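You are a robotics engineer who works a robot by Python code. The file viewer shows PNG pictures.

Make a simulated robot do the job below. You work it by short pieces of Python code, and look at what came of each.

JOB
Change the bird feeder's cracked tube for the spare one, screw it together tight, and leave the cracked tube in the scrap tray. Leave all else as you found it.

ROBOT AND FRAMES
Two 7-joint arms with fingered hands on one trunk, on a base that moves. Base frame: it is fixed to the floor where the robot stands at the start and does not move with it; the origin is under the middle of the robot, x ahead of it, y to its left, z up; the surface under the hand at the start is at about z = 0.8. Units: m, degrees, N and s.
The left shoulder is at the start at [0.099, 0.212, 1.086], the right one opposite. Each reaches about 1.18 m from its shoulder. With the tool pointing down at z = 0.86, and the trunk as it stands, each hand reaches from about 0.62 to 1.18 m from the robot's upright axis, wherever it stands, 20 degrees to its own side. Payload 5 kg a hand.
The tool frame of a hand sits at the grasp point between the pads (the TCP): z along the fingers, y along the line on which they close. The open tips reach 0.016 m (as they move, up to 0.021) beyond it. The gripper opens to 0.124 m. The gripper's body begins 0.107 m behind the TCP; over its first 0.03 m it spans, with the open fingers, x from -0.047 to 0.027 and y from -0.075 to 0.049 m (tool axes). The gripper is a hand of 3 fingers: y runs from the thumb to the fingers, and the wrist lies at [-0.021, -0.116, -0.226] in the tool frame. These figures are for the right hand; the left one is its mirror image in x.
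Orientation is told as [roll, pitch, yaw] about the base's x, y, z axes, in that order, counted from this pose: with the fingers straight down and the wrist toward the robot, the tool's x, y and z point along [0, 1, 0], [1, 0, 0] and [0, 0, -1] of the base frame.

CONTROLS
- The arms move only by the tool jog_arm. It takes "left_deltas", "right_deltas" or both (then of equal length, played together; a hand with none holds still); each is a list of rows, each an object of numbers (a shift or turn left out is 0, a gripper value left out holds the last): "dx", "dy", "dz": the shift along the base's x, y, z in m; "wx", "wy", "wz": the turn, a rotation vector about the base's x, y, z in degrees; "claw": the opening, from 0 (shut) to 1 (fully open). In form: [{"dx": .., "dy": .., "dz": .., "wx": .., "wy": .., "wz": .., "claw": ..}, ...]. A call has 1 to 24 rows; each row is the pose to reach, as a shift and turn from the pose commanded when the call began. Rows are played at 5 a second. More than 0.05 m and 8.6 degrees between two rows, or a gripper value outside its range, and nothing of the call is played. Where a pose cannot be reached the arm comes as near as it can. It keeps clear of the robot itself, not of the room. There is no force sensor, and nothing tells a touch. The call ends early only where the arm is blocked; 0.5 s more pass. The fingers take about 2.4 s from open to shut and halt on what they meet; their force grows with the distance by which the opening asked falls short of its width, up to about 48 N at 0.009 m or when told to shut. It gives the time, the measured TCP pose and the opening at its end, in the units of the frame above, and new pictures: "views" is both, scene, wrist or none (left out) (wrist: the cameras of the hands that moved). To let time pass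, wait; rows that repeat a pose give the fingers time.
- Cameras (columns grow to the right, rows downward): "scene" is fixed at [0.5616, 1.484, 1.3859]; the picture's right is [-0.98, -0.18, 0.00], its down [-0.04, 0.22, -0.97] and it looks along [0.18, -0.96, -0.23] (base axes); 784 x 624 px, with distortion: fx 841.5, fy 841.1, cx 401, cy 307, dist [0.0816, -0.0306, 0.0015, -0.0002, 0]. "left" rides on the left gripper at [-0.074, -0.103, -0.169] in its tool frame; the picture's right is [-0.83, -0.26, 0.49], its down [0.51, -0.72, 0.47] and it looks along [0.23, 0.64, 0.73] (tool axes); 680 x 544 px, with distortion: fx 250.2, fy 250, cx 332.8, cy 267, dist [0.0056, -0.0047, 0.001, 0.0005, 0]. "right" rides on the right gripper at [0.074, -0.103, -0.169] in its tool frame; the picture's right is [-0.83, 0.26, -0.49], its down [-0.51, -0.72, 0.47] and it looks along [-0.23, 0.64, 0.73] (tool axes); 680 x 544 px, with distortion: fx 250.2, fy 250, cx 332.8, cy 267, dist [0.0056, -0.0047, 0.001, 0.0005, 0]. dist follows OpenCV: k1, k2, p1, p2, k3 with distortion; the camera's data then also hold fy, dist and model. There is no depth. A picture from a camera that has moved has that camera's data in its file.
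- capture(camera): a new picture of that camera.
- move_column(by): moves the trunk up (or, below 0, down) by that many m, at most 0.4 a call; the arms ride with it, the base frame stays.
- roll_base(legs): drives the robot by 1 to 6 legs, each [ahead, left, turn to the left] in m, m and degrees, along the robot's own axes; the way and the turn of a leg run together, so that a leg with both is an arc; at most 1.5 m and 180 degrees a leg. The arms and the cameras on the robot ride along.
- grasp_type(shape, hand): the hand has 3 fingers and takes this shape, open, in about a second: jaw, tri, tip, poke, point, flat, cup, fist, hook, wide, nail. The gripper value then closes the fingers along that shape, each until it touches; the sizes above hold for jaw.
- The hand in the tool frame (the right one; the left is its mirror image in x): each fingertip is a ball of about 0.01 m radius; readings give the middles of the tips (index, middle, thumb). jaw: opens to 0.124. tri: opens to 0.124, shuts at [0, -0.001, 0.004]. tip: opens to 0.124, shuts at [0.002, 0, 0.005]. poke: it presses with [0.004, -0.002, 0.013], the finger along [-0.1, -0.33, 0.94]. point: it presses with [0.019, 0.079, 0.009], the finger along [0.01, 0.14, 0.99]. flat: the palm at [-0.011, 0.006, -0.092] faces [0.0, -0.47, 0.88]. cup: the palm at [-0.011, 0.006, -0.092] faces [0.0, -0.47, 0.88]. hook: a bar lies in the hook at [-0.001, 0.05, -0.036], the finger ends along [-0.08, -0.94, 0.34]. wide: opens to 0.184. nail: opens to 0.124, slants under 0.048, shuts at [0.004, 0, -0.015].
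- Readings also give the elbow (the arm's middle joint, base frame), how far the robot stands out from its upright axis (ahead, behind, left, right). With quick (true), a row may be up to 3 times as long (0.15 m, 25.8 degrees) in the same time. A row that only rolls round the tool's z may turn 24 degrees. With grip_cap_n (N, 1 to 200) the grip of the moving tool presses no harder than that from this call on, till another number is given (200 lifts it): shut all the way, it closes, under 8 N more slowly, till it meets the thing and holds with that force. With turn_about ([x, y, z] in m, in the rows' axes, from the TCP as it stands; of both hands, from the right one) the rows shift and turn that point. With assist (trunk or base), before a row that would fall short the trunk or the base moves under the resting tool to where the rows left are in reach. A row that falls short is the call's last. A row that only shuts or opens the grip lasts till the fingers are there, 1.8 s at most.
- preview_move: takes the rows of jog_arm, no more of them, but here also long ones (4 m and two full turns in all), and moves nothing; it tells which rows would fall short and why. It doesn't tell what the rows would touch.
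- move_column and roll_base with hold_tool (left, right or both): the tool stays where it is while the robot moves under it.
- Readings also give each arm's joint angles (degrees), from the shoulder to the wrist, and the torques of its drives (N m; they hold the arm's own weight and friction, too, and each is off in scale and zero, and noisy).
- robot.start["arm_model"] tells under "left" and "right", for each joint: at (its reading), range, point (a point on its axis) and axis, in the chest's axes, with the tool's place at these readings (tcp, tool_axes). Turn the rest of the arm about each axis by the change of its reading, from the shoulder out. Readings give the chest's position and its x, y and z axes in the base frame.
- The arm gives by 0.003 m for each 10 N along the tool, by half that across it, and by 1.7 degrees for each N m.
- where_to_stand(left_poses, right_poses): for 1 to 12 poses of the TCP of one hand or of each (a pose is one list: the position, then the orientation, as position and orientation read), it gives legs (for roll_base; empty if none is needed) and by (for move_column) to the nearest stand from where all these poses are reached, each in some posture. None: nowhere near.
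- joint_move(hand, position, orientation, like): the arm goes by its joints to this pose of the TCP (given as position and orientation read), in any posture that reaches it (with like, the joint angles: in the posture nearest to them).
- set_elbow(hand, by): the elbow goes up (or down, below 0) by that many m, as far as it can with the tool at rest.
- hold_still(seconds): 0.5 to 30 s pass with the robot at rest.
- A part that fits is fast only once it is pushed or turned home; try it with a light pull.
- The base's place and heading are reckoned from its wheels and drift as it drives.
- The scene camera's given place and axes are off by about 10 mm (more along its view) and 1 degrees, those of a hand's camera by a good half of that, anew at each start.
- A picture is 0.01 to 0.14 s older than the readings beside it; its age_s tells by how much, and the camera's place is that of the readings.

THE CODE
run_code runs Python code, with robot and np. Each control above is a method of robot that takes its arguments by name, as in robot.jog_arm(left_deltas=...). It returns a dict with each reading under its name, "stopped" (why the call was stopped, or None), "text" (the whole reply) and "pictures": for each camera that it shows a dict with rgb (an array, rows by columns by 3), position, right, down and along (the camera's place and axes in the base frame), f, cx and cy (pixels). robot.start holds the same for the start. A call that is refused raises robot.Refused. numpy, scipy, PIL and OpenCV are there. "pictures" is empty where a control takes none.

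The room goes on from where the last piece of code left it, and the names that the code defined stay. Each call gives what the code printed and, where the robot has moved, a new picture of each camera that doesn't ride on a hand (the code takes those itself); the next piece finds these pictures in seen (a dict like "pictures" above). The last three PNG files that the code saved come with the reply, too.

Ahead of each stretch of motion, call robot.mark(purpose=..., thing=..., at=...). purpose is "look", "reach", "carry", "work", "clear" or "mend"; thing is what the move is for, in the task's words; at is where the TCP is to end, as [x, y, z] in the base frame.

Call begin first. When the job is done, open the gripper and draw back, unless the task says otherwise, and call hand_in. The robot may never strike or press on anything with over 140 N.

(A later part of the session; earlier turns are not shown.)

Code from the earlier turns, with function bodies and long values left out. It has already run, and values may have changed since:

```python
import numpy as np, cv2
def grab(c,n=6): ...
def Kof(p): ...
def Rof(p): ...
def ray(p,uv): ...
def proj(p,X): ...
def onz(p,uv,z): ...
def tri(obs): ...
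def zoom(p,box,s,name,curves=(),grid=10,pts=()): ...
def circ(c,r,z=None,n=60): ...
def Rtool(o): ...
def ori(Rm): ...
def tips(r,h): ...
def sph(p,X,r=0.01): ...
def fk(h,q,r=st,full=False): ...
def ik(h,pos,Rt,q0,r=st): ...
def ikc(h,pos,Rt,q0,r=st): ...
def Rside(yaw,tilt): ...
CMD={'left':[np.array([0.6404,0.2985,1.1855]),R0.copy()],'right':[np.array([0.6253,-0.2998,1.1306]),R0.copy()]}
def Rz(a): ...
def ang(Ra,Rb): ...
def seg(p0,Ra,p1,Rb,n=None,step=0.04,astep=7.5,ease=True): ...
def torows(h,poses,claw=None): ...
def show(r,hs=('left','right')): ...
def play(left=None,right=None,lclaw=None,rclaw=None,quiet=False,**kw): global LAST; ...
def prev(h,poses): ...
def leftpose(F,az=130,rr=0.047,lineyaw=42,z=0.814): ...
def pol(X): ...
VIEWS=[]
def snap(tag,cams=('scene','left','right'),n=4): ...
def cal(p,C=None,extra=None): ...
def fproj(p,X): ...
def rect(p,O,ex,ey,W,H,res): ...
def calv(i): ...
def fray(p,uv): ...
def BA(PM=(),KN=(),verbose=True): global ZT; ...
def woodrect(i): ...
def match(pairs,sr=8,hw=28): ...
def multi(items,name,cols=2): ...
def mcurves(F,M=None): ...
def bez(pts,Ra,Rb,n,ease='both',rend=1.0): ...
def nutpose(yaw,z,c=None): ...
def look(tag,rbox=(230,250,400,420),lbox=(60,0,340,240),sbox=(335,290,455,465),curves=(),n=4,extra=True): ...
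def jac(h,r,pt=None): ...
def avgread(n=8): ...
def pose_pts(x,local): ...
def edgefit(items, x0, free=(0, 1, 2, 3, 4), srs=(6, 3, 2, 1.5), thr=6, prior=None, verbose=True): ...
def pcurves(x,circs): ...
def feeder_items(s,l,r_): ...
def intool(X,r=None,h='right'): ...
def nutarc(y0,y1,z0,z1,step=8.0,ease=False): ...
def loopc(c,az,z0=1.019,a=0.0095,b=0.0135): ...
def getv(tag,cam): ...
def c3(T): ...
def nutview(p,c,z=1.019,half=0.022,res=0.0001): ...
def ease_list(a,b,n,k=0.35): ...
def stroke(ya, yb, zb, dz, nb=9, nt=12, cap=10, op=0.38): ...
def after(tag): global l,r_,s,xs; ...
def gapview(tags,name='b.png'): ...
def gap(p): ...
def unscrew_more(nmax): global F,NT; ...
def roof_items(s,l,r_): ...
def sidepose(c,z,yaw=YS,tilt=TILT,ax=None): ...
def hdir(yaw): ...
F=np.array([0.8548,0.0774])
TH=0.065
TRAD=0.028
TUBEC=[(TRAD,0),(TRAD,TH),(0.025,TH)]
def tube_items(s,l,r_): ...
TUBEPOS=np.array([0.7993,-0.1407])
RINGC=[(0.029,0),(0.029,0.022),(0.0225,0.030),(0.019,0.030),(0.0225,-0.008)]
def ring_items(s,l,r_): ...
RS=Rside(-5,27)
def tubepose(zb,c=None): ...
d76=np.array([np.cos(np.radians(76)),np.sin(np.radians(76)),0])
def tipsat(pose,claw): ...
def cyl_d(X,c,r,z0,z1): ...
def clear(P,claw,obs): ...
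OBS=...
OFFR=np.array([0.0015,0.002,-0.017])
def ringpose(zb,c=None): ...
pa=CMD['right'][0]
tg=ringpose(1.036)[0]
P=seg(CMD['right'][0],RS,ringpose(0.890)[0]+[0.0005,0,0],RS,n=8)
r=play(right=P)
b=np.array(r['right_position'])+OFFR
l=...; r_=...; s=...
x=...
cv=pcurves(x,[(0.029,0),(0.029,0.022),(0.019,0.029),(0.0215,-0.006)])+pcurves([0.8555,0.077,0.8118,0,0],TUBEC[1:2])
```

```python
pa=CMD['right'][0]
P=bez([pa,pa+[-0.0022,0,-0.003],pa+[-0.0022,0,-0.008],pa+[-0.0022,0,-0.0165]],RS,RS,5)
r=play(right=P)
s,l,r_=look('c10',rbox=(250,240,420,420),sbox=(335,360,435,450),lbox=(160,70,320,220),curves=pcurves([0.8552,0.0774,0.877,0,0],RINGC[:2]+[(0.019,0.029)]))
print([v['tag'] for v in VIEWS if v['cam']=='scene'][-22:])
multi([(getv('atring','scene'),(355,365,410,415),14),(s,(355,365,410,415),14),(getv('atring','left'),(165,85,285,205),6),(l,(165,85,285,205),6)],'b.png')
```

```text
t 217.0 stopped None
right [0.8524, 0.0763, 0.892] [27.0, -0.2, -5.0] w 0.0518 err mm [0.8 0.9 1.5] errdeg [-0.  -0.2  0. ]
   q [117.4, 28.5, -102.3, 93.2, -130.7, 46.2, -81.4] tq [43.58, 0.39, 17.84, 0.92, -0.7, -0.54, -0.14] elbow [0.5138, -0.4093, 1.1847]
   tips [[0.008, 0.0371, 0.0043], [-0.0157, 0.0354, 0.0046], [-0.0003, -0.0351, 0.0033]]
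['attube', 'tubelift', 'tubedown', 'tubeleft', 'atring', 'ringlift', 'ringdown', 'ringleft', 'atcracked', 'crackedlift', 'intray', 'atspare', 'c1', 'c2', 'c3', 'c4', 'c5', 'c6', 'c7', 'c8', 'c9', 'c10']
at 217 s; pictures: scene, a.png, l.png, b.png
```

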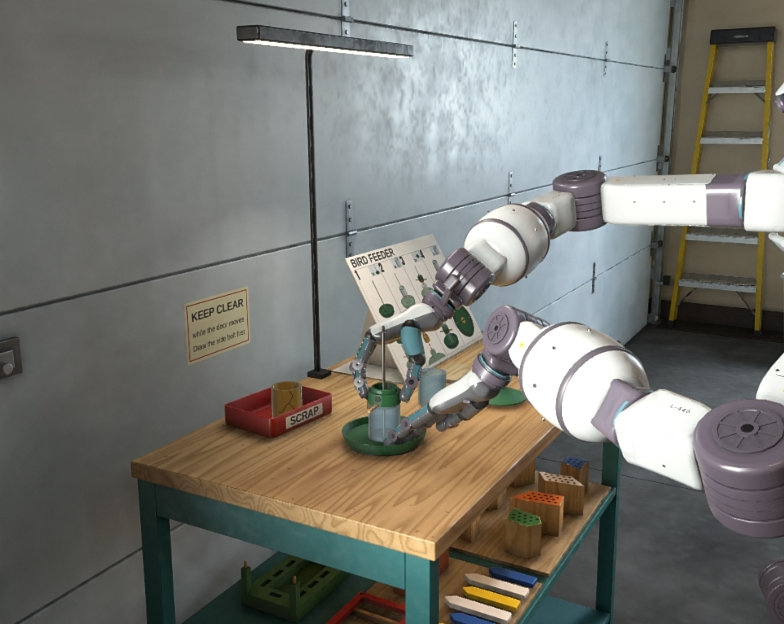

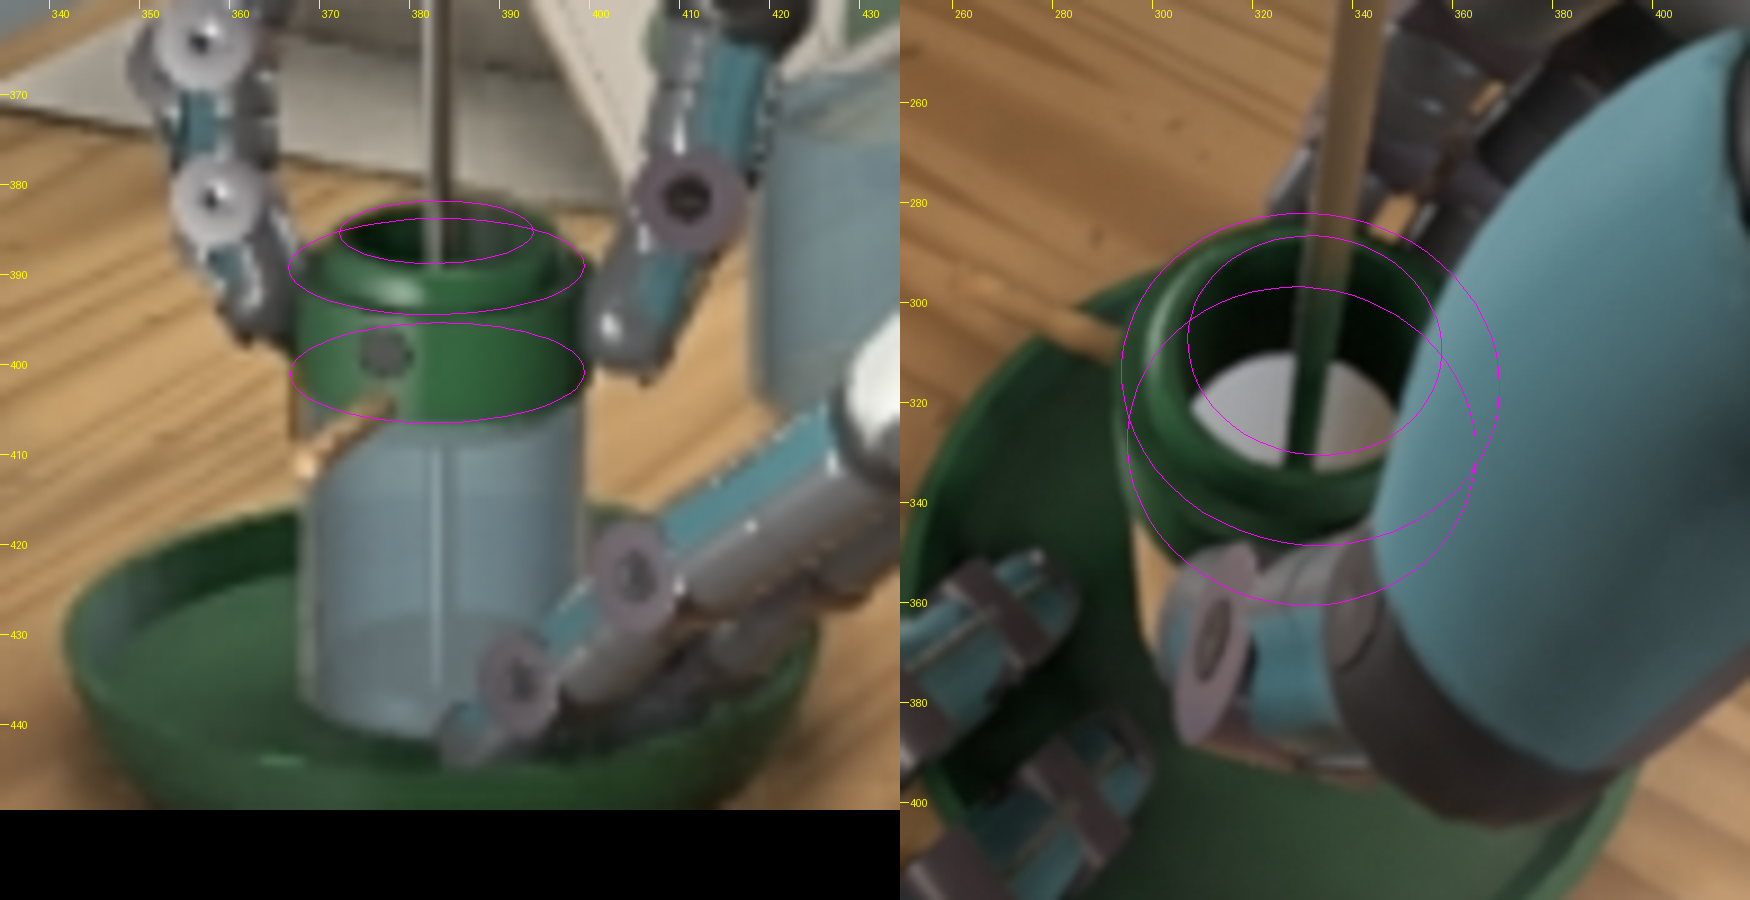

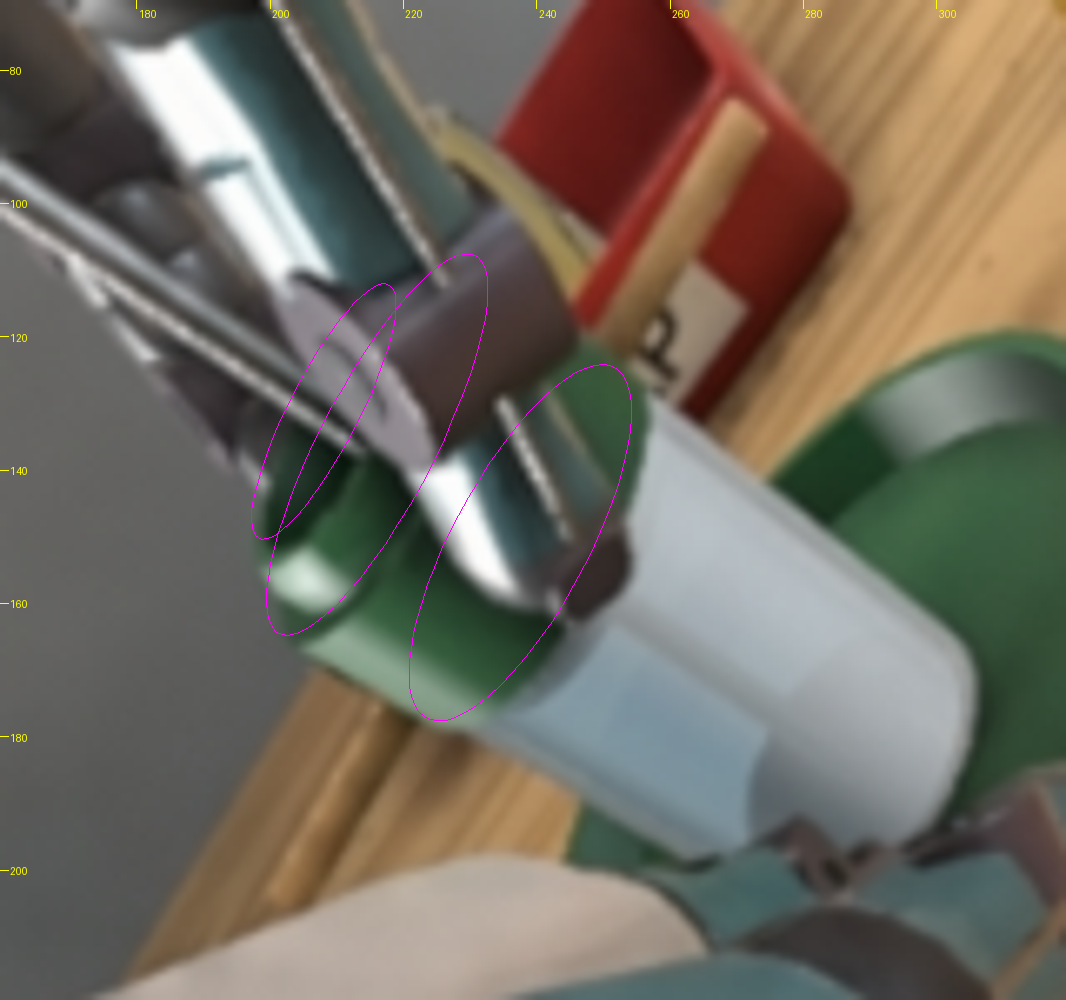

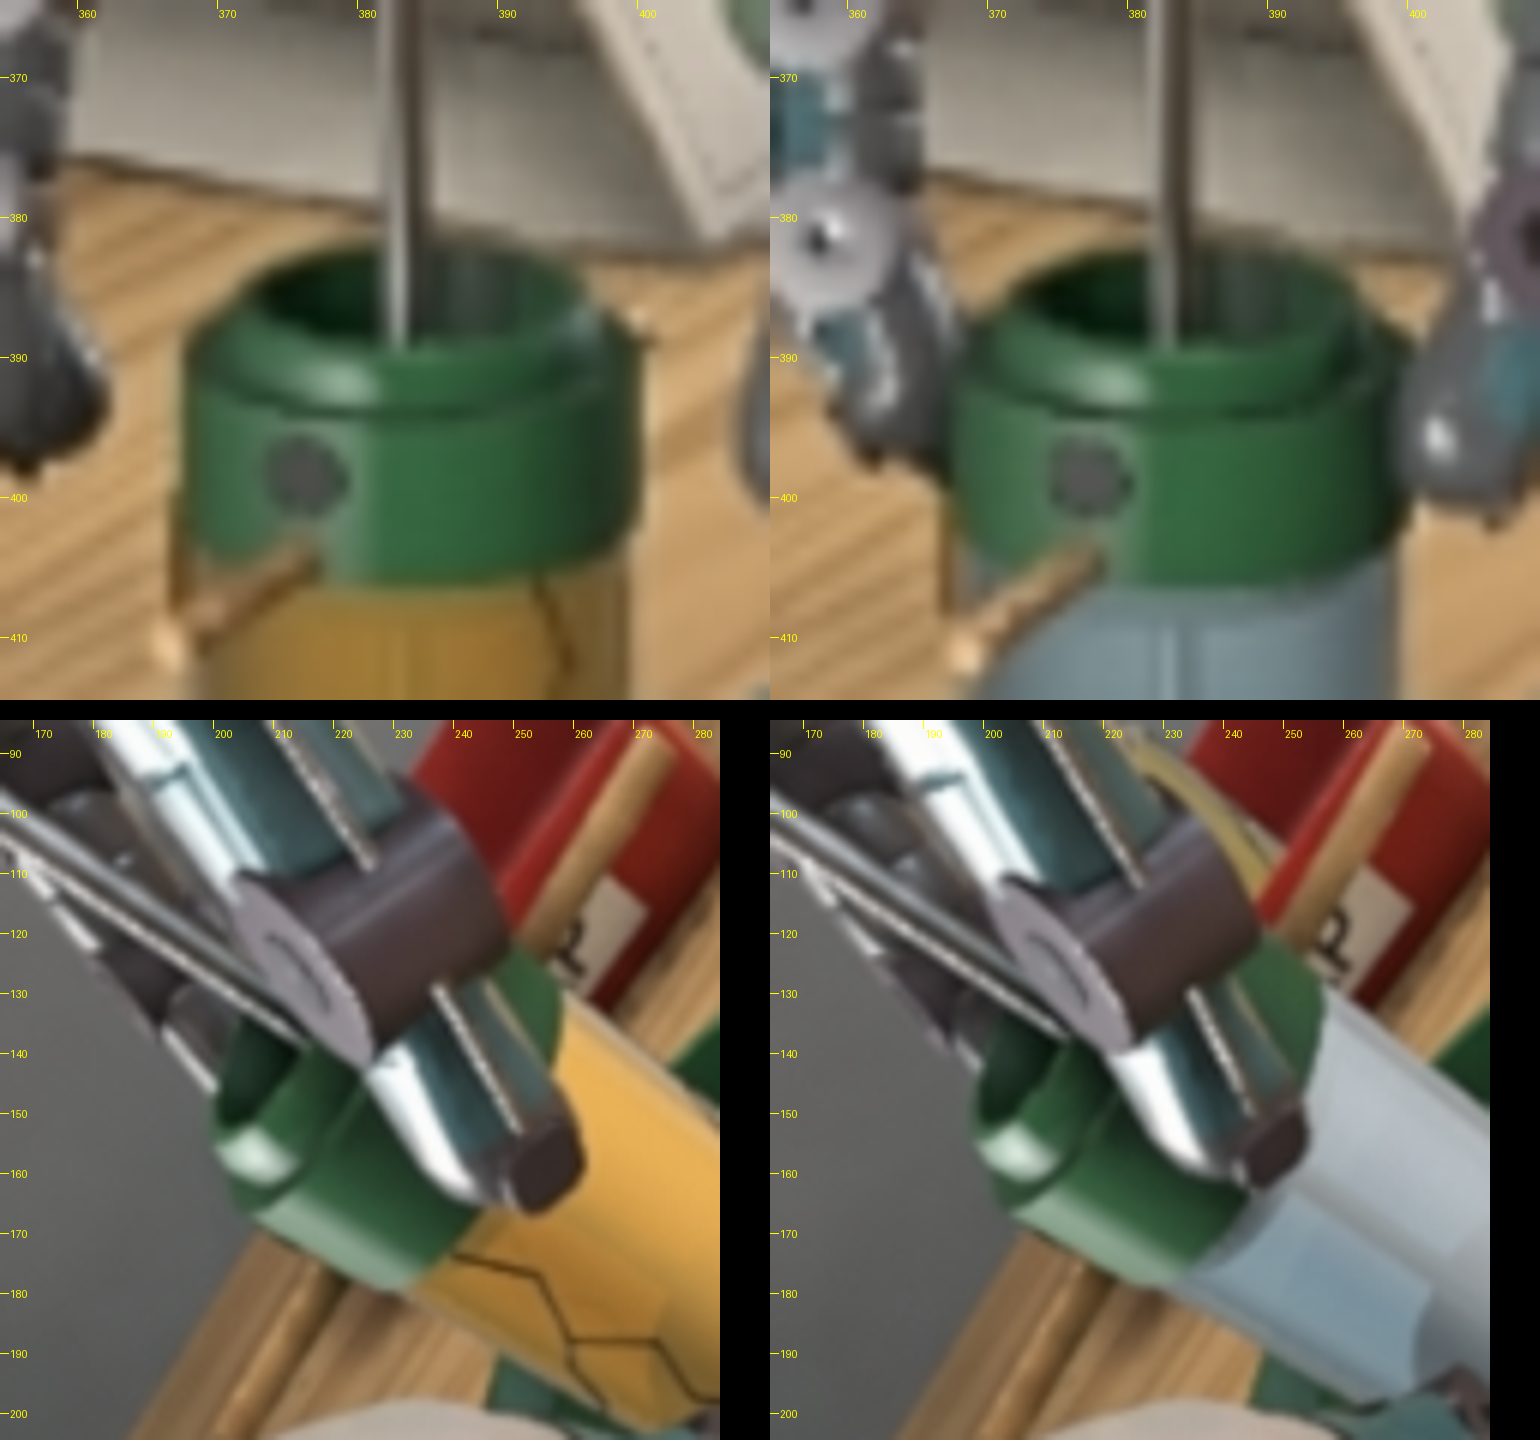

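```python
s8=getv('c9','scene'); l8=getv('c9','left'); r1=getv('c1','right')
xu=edgefit([(s8,TRAD,(0.003,0.06),1),(s8,TRAD,(0.03,0.06),-1),(s8,TRAD,TH,(220,340)),(r1,TRAD,TH,(0,360)),(r1,TRAD,(0.003,0.06),1),(r1,TRAD,(0.003,0.06),-1),(l8,TRAD,0,(100,200))],[*TUBEPOS,0.8003,0,0],free=(0,1),srs=(3,2,1.5))
cv=pcurves(xu,TUBEC)
multi([(s8,(405,355,465,415),12,dict(curves=cv)),(r1,(110,200,220,310),7,dict(curves=cv)),(l8,(370,0,470,60),8,dict(curves=cv))],'a.png')
pa=CMD['right'][0]+[0,0,0.0015]
g_=np.array([xu[0],xu[1]-0.003,0.847])
P=bez([pa,pa+[0,-0.10,0.02],[0.81,-0.12,0.93],g_+[0,0,0.07],g_+[0,0,0.03],g_],RS,RS,14)
OBS['low']=(F,0.029,0.8,0.906); OBS.pop('ring',None); OBS['up']=(xu[:2],0.028,0.8,0.866); OBS['perch']=(F-0.06*d76[:2],0.01,0.877,0.885)
print(np.round([p for p,_ in P],3)); print(clear([(pa,RS)]+P,0.66,OBS)); prev('right',P)
```

```text
fit [ 0.7983 -0.1388  0.8003] tilt [0. 0.] [(8, 0.05), (14, 0.18), (27, 0.35), (66, 0.27), (14, 0.94), (14, 0.75), (11, 0.21)]
[[ 0.852  0.068  0.893]
 [ 0.85   0.048  0.897]
 [ 0.847  0.018  0.903]
 [ 0.84  -0.017  0.909]
 [ 0.831 -0.053  0.913]
 [ 0.821 -0.085  0.915]
 [ 0.812 -0.11   0.911]
 [ 0.805 -0.126  0.903]
 [ 0.801 -0.136  0.891]
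 [ 0.799 -0.14   0.878]
 [ 0.799 -0.141  0.866]
 [ 0.798 -0.142  0.856]
 [ 0.798 -0.142  0.849]
 [ 0.798 -0.142  0.847]]
{'low': 9.0, 'rod': 35.0, 'dish': 46.8, 'up': 12.0, 'lthumb': 36.1, 'nut': 50.1, 'roof': 30.5, 'perch': 27.1}
every row is in reach
right fingertips at the last pose, as now bent (base frame): [[0.836, -0.136, 0.847], [0.832, -0.157, 0.836], [0.763, -0.137, 0.845]]
at 217 s; pictures: scene, a.png
```

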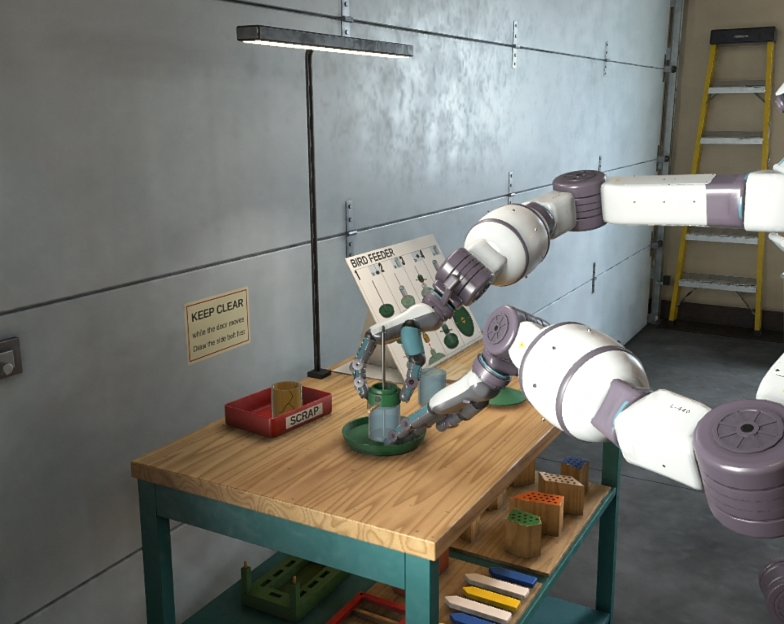

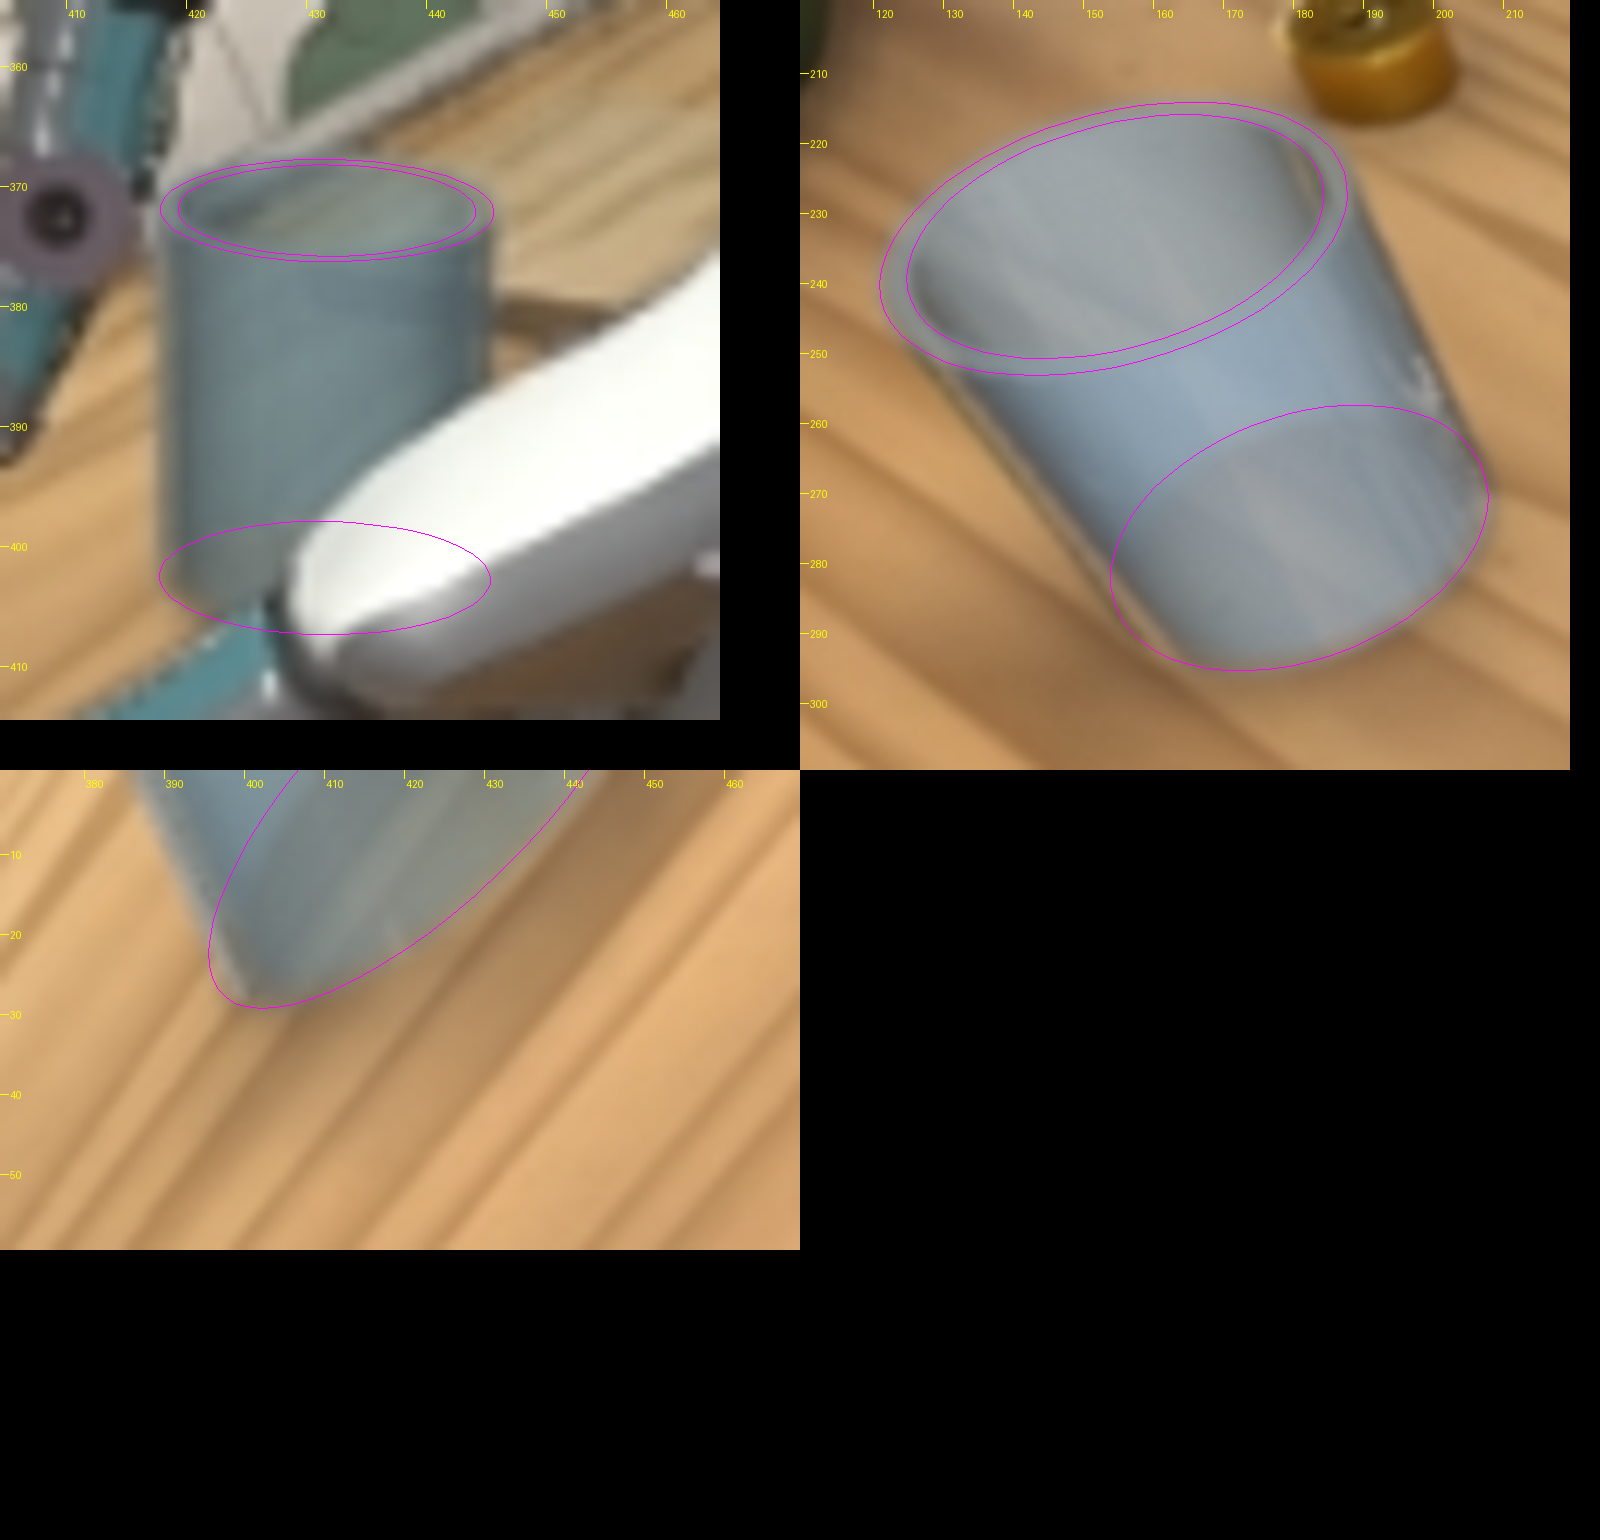

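```python
robot.mark(purpose='clear',thing='perch ring',at=[float(v) for v in pa])
r=play(right=[(pa,RS)]*2,rclaw=[0.54,0.67],quiet=True)
robot.mark(purpose='reach',thing='upper tube',at=[float(v) for v in g_])
r=play(right=P,rclaw=0.67,quiet=True)
cur=tuple(CMD['right'])
r=play(right=[cur]*3,rclaw=[0.58,0.52,0],grip_cap_n=9)
print(tips(r,'right'), c3(tips(r,'right')))
s,l,r_=look('c11',rbox=(250,240,420,420),sbox=(345,340,475,450),lbox=(160,0,480,220),curves=pcurves(xu,TUBEC))
y=-5
x=edgefit([(r_,TRAD,TH,(y+20,y+150)),(r_,TRAD,TH,(y+150,y+200)),(r_,0.025,TH,(15,195)),(s,TRAD,(0.003,0.03),1),(s,TRAD,TH,(220,340)),(l,TRAD,0,(100,200))],xu,free=(0,1,2))
print(x[:3]-np.array(r['right_position']))
```

```text
t 224.2 stopped None
right [0.7982, -0.1412, 0.8466] [27.0, -0.1, -5.0] w 0.0485 err mm [-0.1  0.6 -0.4] errdeg [-0.  -0.1  0. ]
   q [115.5, 52.0, -106.3, 104.2, -131.4, 35.7, -90.7] tq [37.63, 1.25, 18.81, 1.5, -0.8, -1.08, -0.05] elbow [0.3991, -0.5653, 1.1774]
   tips [[0.0094, 0.0343, 0.0043], [-0.0161, 0.0325, 0.0046], [-0.0002, -0.036, 0.004]]
[[ 0.8333 -0.1339  0.8471]
 [ 0.8295 -0.1562  0.8352]
 [ 0.7625 -0.1364  0.8429]] (array([ 0.798 , -0.1395]), np.float64(0.03567678475839098))
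fit [ 0.7981 -0.1395  0.8004] tilt [0. 0.] [(33, 0.22), (13, 0.77), (40, 0.5), (2, 0.8), (28, 0.24), (10, 0.23)]
[-0.0001  0.0017 -0.0462]
at 224 s; pictures: scene, a.png, l.png
```

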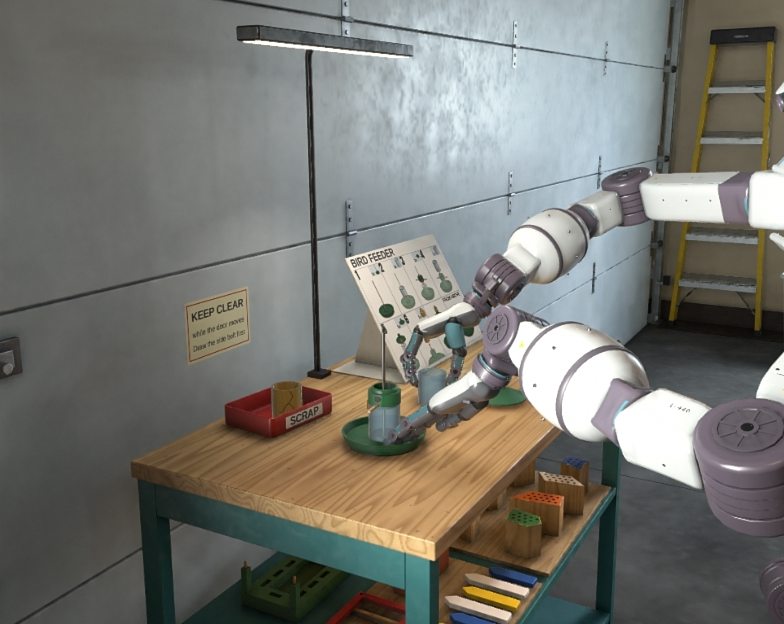

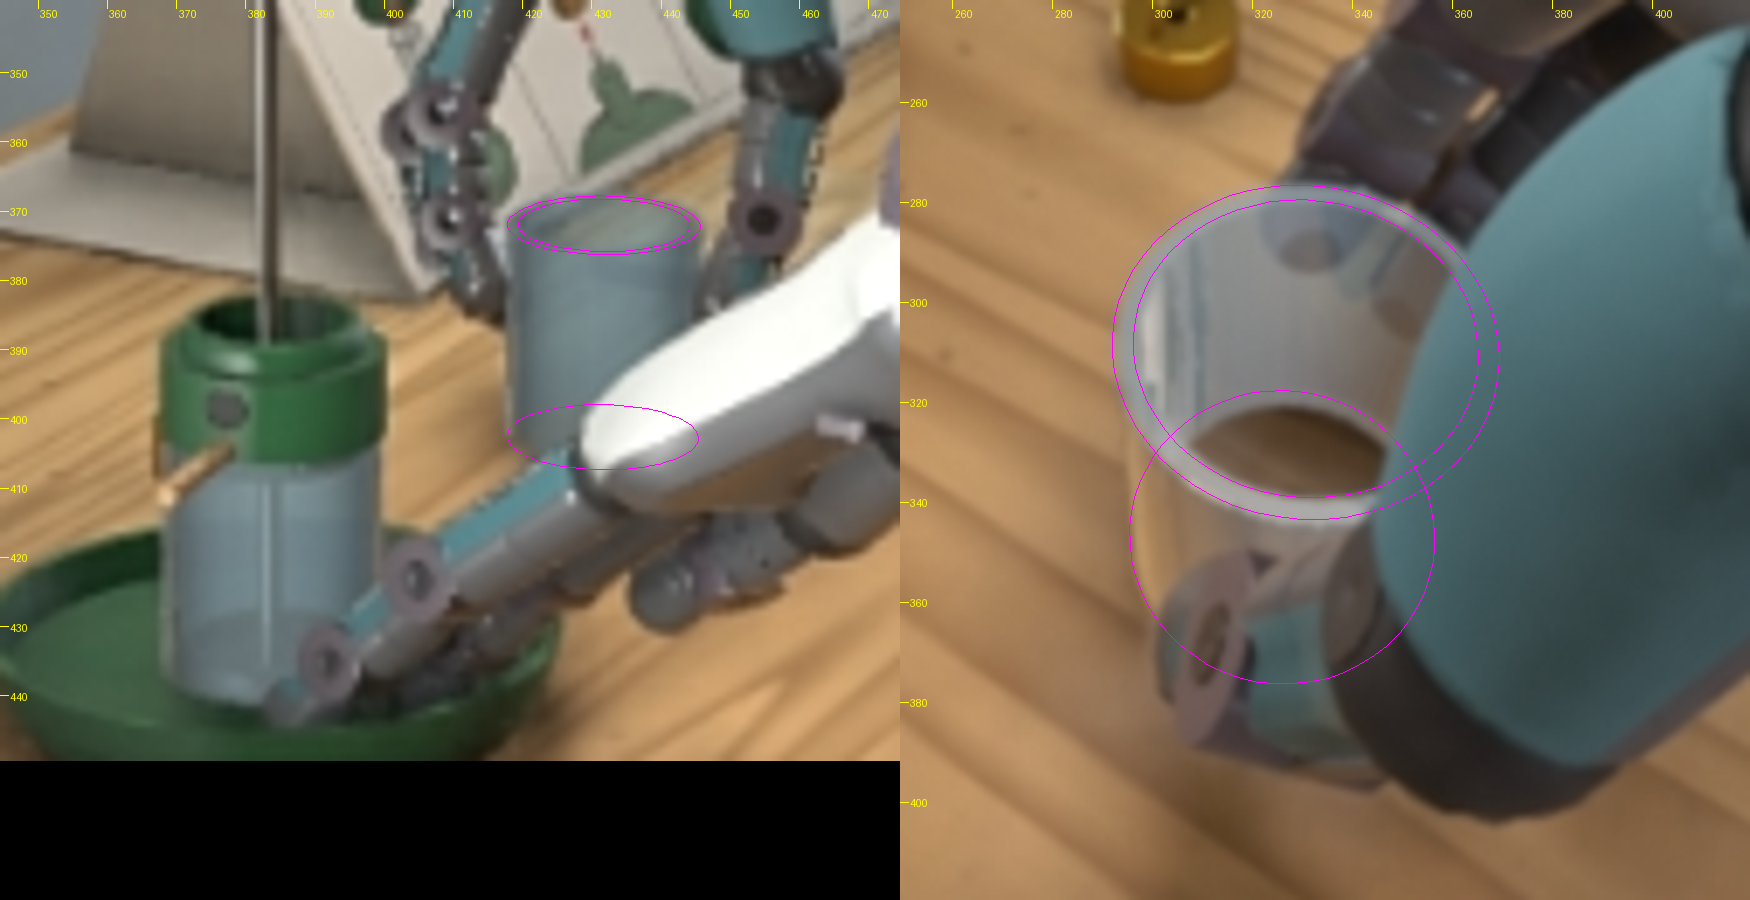

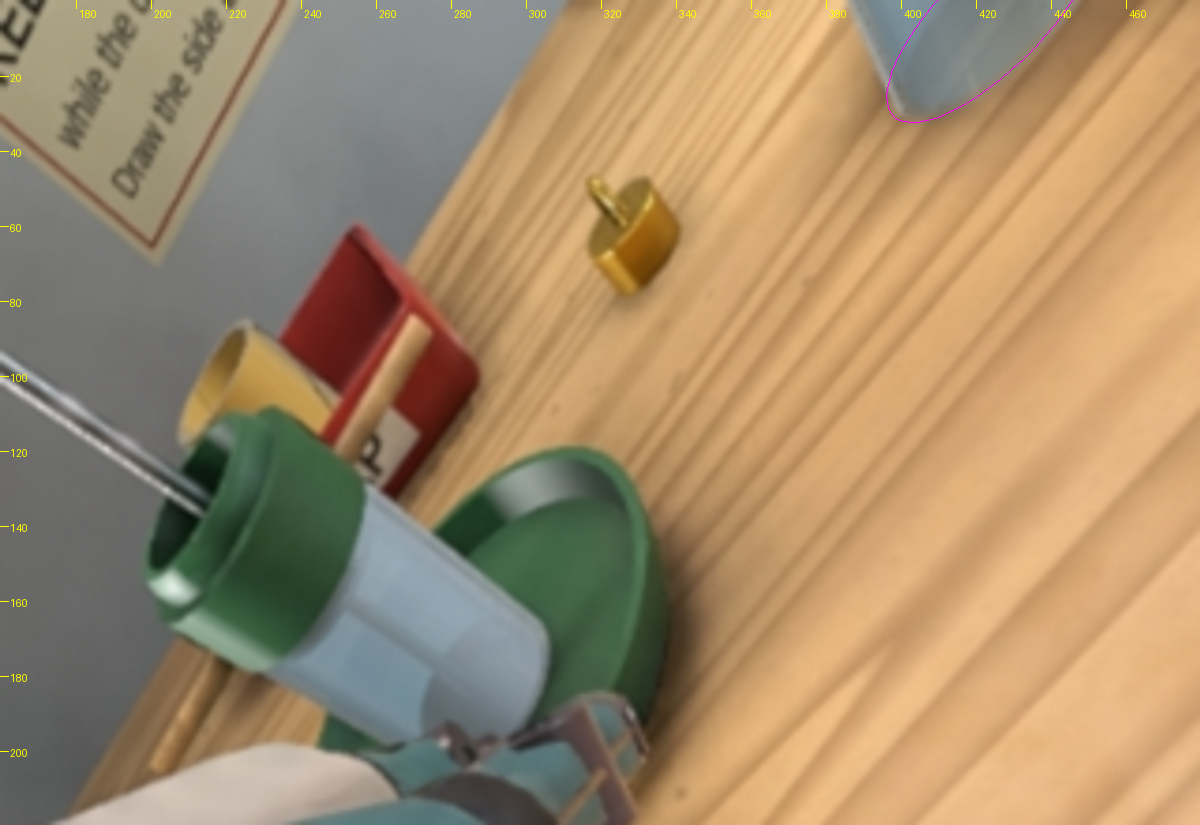

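```python
OFFB=np.array([-0.0001,0.002,-0.0462]); C2=np.array([0.8542,0.0778])
pa=CMD['right'][0]; tg=tubepose(1.026,C2)[0]
P=bez([pa,pa+[0,0,0.13],[0.81,-0.10,1.10],tg+[-0.01,-0.05,0.03],tg+[0,0,0.03],tg],RS,RS,16)
print(np.round([p+OFFB for p,_ in P],3))
robot.mark(purpose='carry',thing='upper tube',at=[float(v) for v in tubepose(0.899,C2)[0]])
r=play(right=P)
if not r['stopped']:
    r=play(right=seg(tg,RS,tubepose(0.913,C2)[0],RS,n=7))
b=np.array(r['right_position'])+OFFB; print(b)
s,l,r_=look('c12',rbox=(250,240,420,420),sbox=(340,325,430,425),lbox=(100,40,280,200),curves=pcurves([*C2,0.914,0,0],TUBEC[:2])+pcurves([*C2,0.877,0,0],RINGC[:2]))
```

```text
[[ 0.798 -0.14   0.808]
 [ 0.798 -0.139  0.829]
 [ 0.799 -0.136  0.859]
 [ 0.801 -0.129  0.897]
 [ 0.805 -0.115  0.937]
 [ 0.811 -0.094  0.974]
 [ 0.818 -0.066  1.005]
 [ 0.827 -0.034  1.027]
 [ 0.835 -0.001  1.04 ]
 [ 0.842  0.028  1.046]
 [ 0.848  0.05   1.046]
 [ 0.851  0.065  1.043]
 [ 0.853  0.073  1.037]
 [ 0.854  0.077  1.032]
 [ 0.854  0.078  1.028]
 [ 0.854  0.078  1.026]]
t 227.9 stopped None
right [0.8545, 0.0752, 1.0724] [27.0, -0.1, -5.0] w 0.0475 err mm [ 0.2 -0.6  0.2] errdeg [-0.  -0.1  0. ]
   q [131.1, 29.2, -99.6, 94.3, -113.0, 52.5, -89.4] tq [45.24, -1.35, 19.66, -3.3, -1.07, -1.0, 0.0] elbow [0.5048, -0.4158, 1.2923]
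   tips [[0.0094, 0.0343, 0.0043], [-0.016, 0.0331, 0.0044], [-0.0002, -0.036, 0.004]]
t 229.9 stopped None
right [0.8541, 0.0771, 0.9588] [27.0, -0.1, -5.0] w 0.0466 err mm [-0.2  1.3 -0.4] errdeg [-0.  -0.1  0. ]
   q [124.0, 28.7, -103.4, 94.3, -123.5, 47.4, -83.2] tq [46.51, 0.13, 19.63, -1.18, -1.01, -0.87, -0.03] elbow [0.5113, -0.4133, 1.2376]
   tips [[0.0078, 0.0345, 0.0049], [-0.0163, 0.0331, 0.0045], [-0.0002, -0.036, 0.004]]
[0.854  0.0791 0.9126]
at 230 s; pictures: scene, a.png, l.png
```

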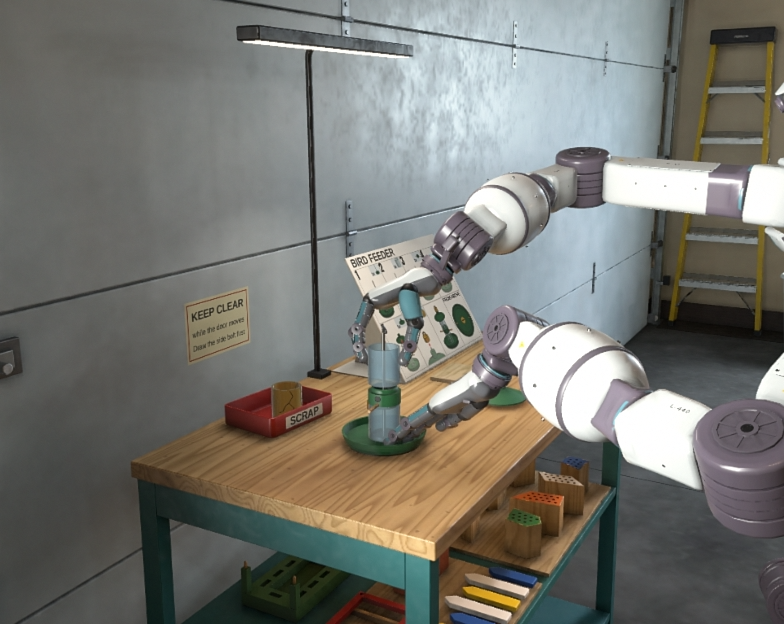

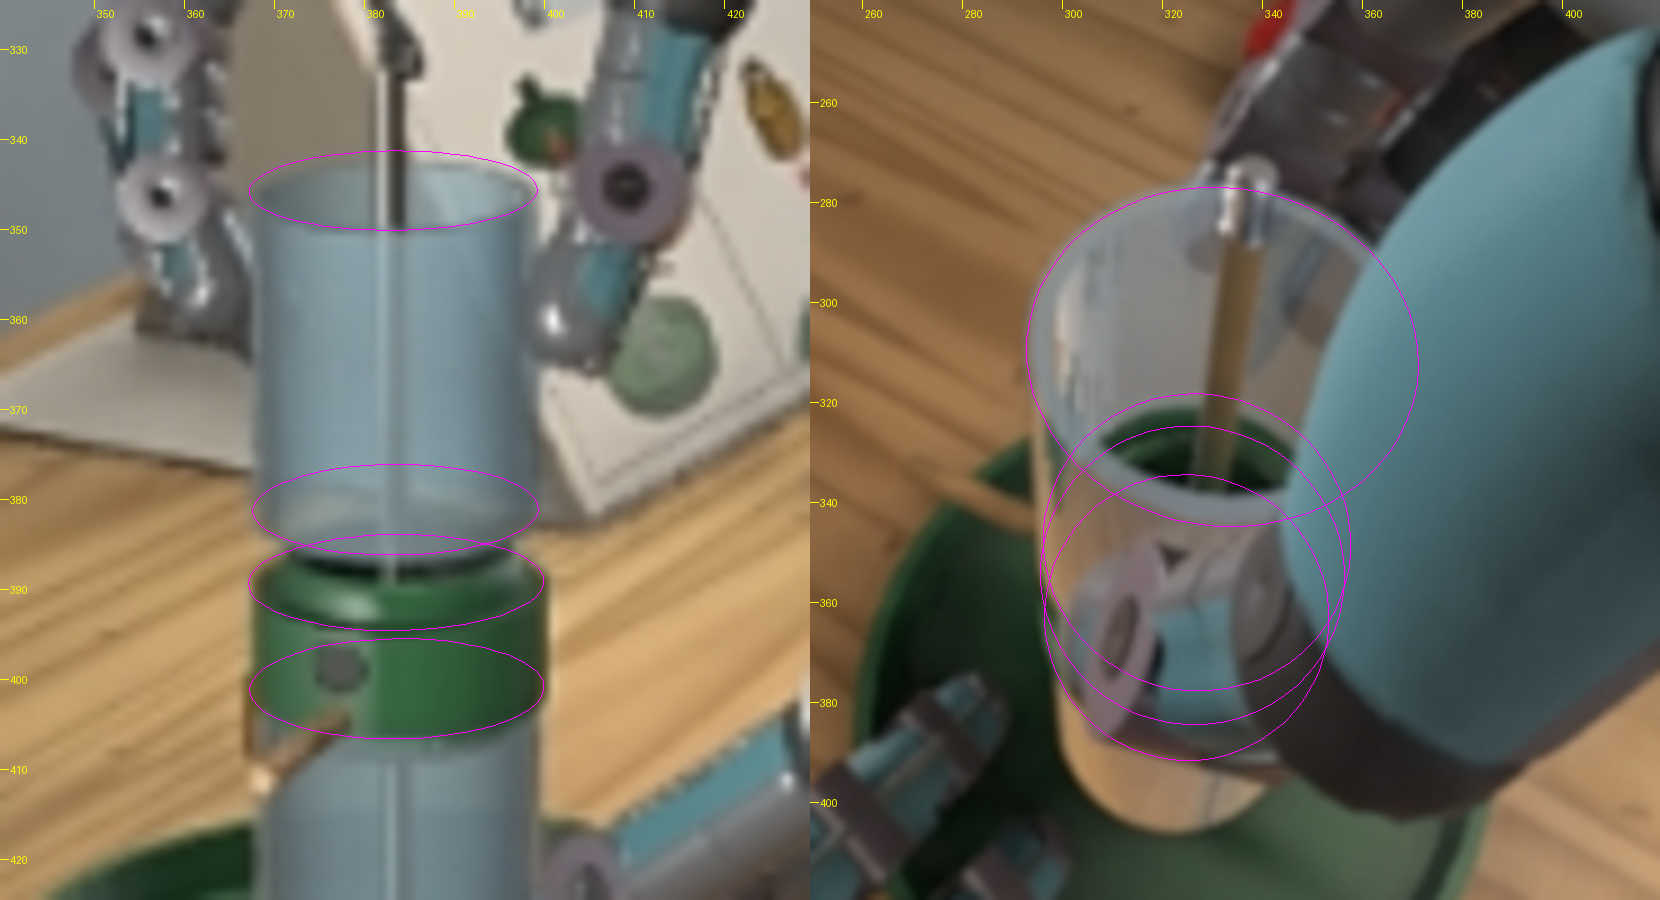

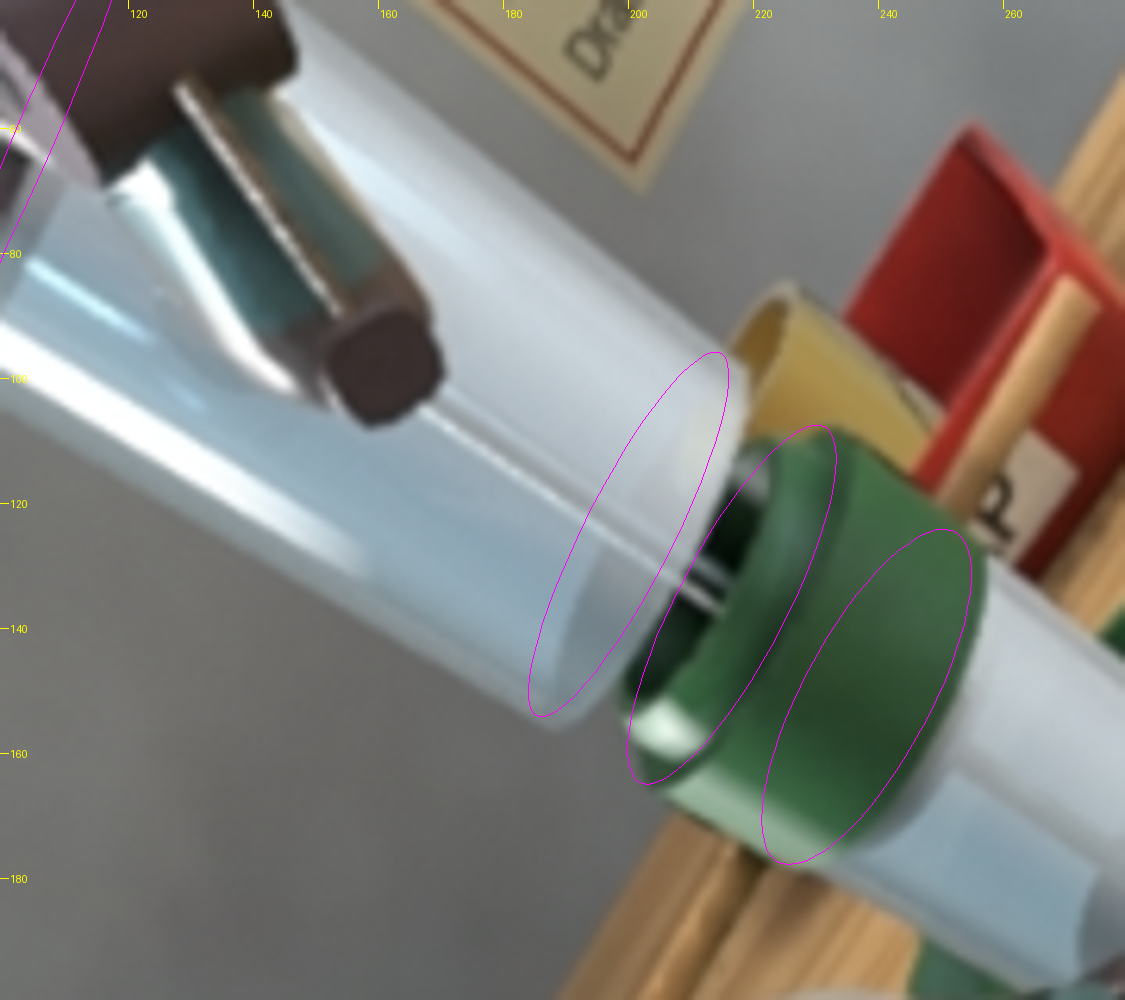

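```python
pa=CMD['right'][0]
r=play(right=seg(pa,RS,pa+[0,-0.0003,-0.016],RS,n=4))
s,l,r_=look('c13',rbox=(250,240,420,420),sbox=(340,325,430,425),lbox=(100,40,280,200))
multi([(getv('attube','scene'),(355,335,410,415),9),(s,(355,335,410,415),9),(getv('attube','left'),(100,40,260,185),5),(l,(100,40,260,185),5)],'b.png')
```

```text
t 231.1 stopped None
right [0.8547, 0.0765, 0.9448] [27.0, -0.2, -5.0] w 0.0462 err mm [0.4 1.  1.6] errdeg [-0.  -0.2  0. ]
   q [122.8, 28.7, -103.6, 94.2, -125.1, 46.9, -82.5] tq [44.64, 0.25, 18.75, -0.88, -0.84, -0.65, -0.04] elbow [0.514, -0.4107, 1.2256]
   tips [[0.0078, 0.0345, 0.0049], [-0.0163, 0.0331, 0.0045], [-0.0002, -0.036, 0.004]]
at 231 s; pictures: scene, a.png, l.png, b.png
```

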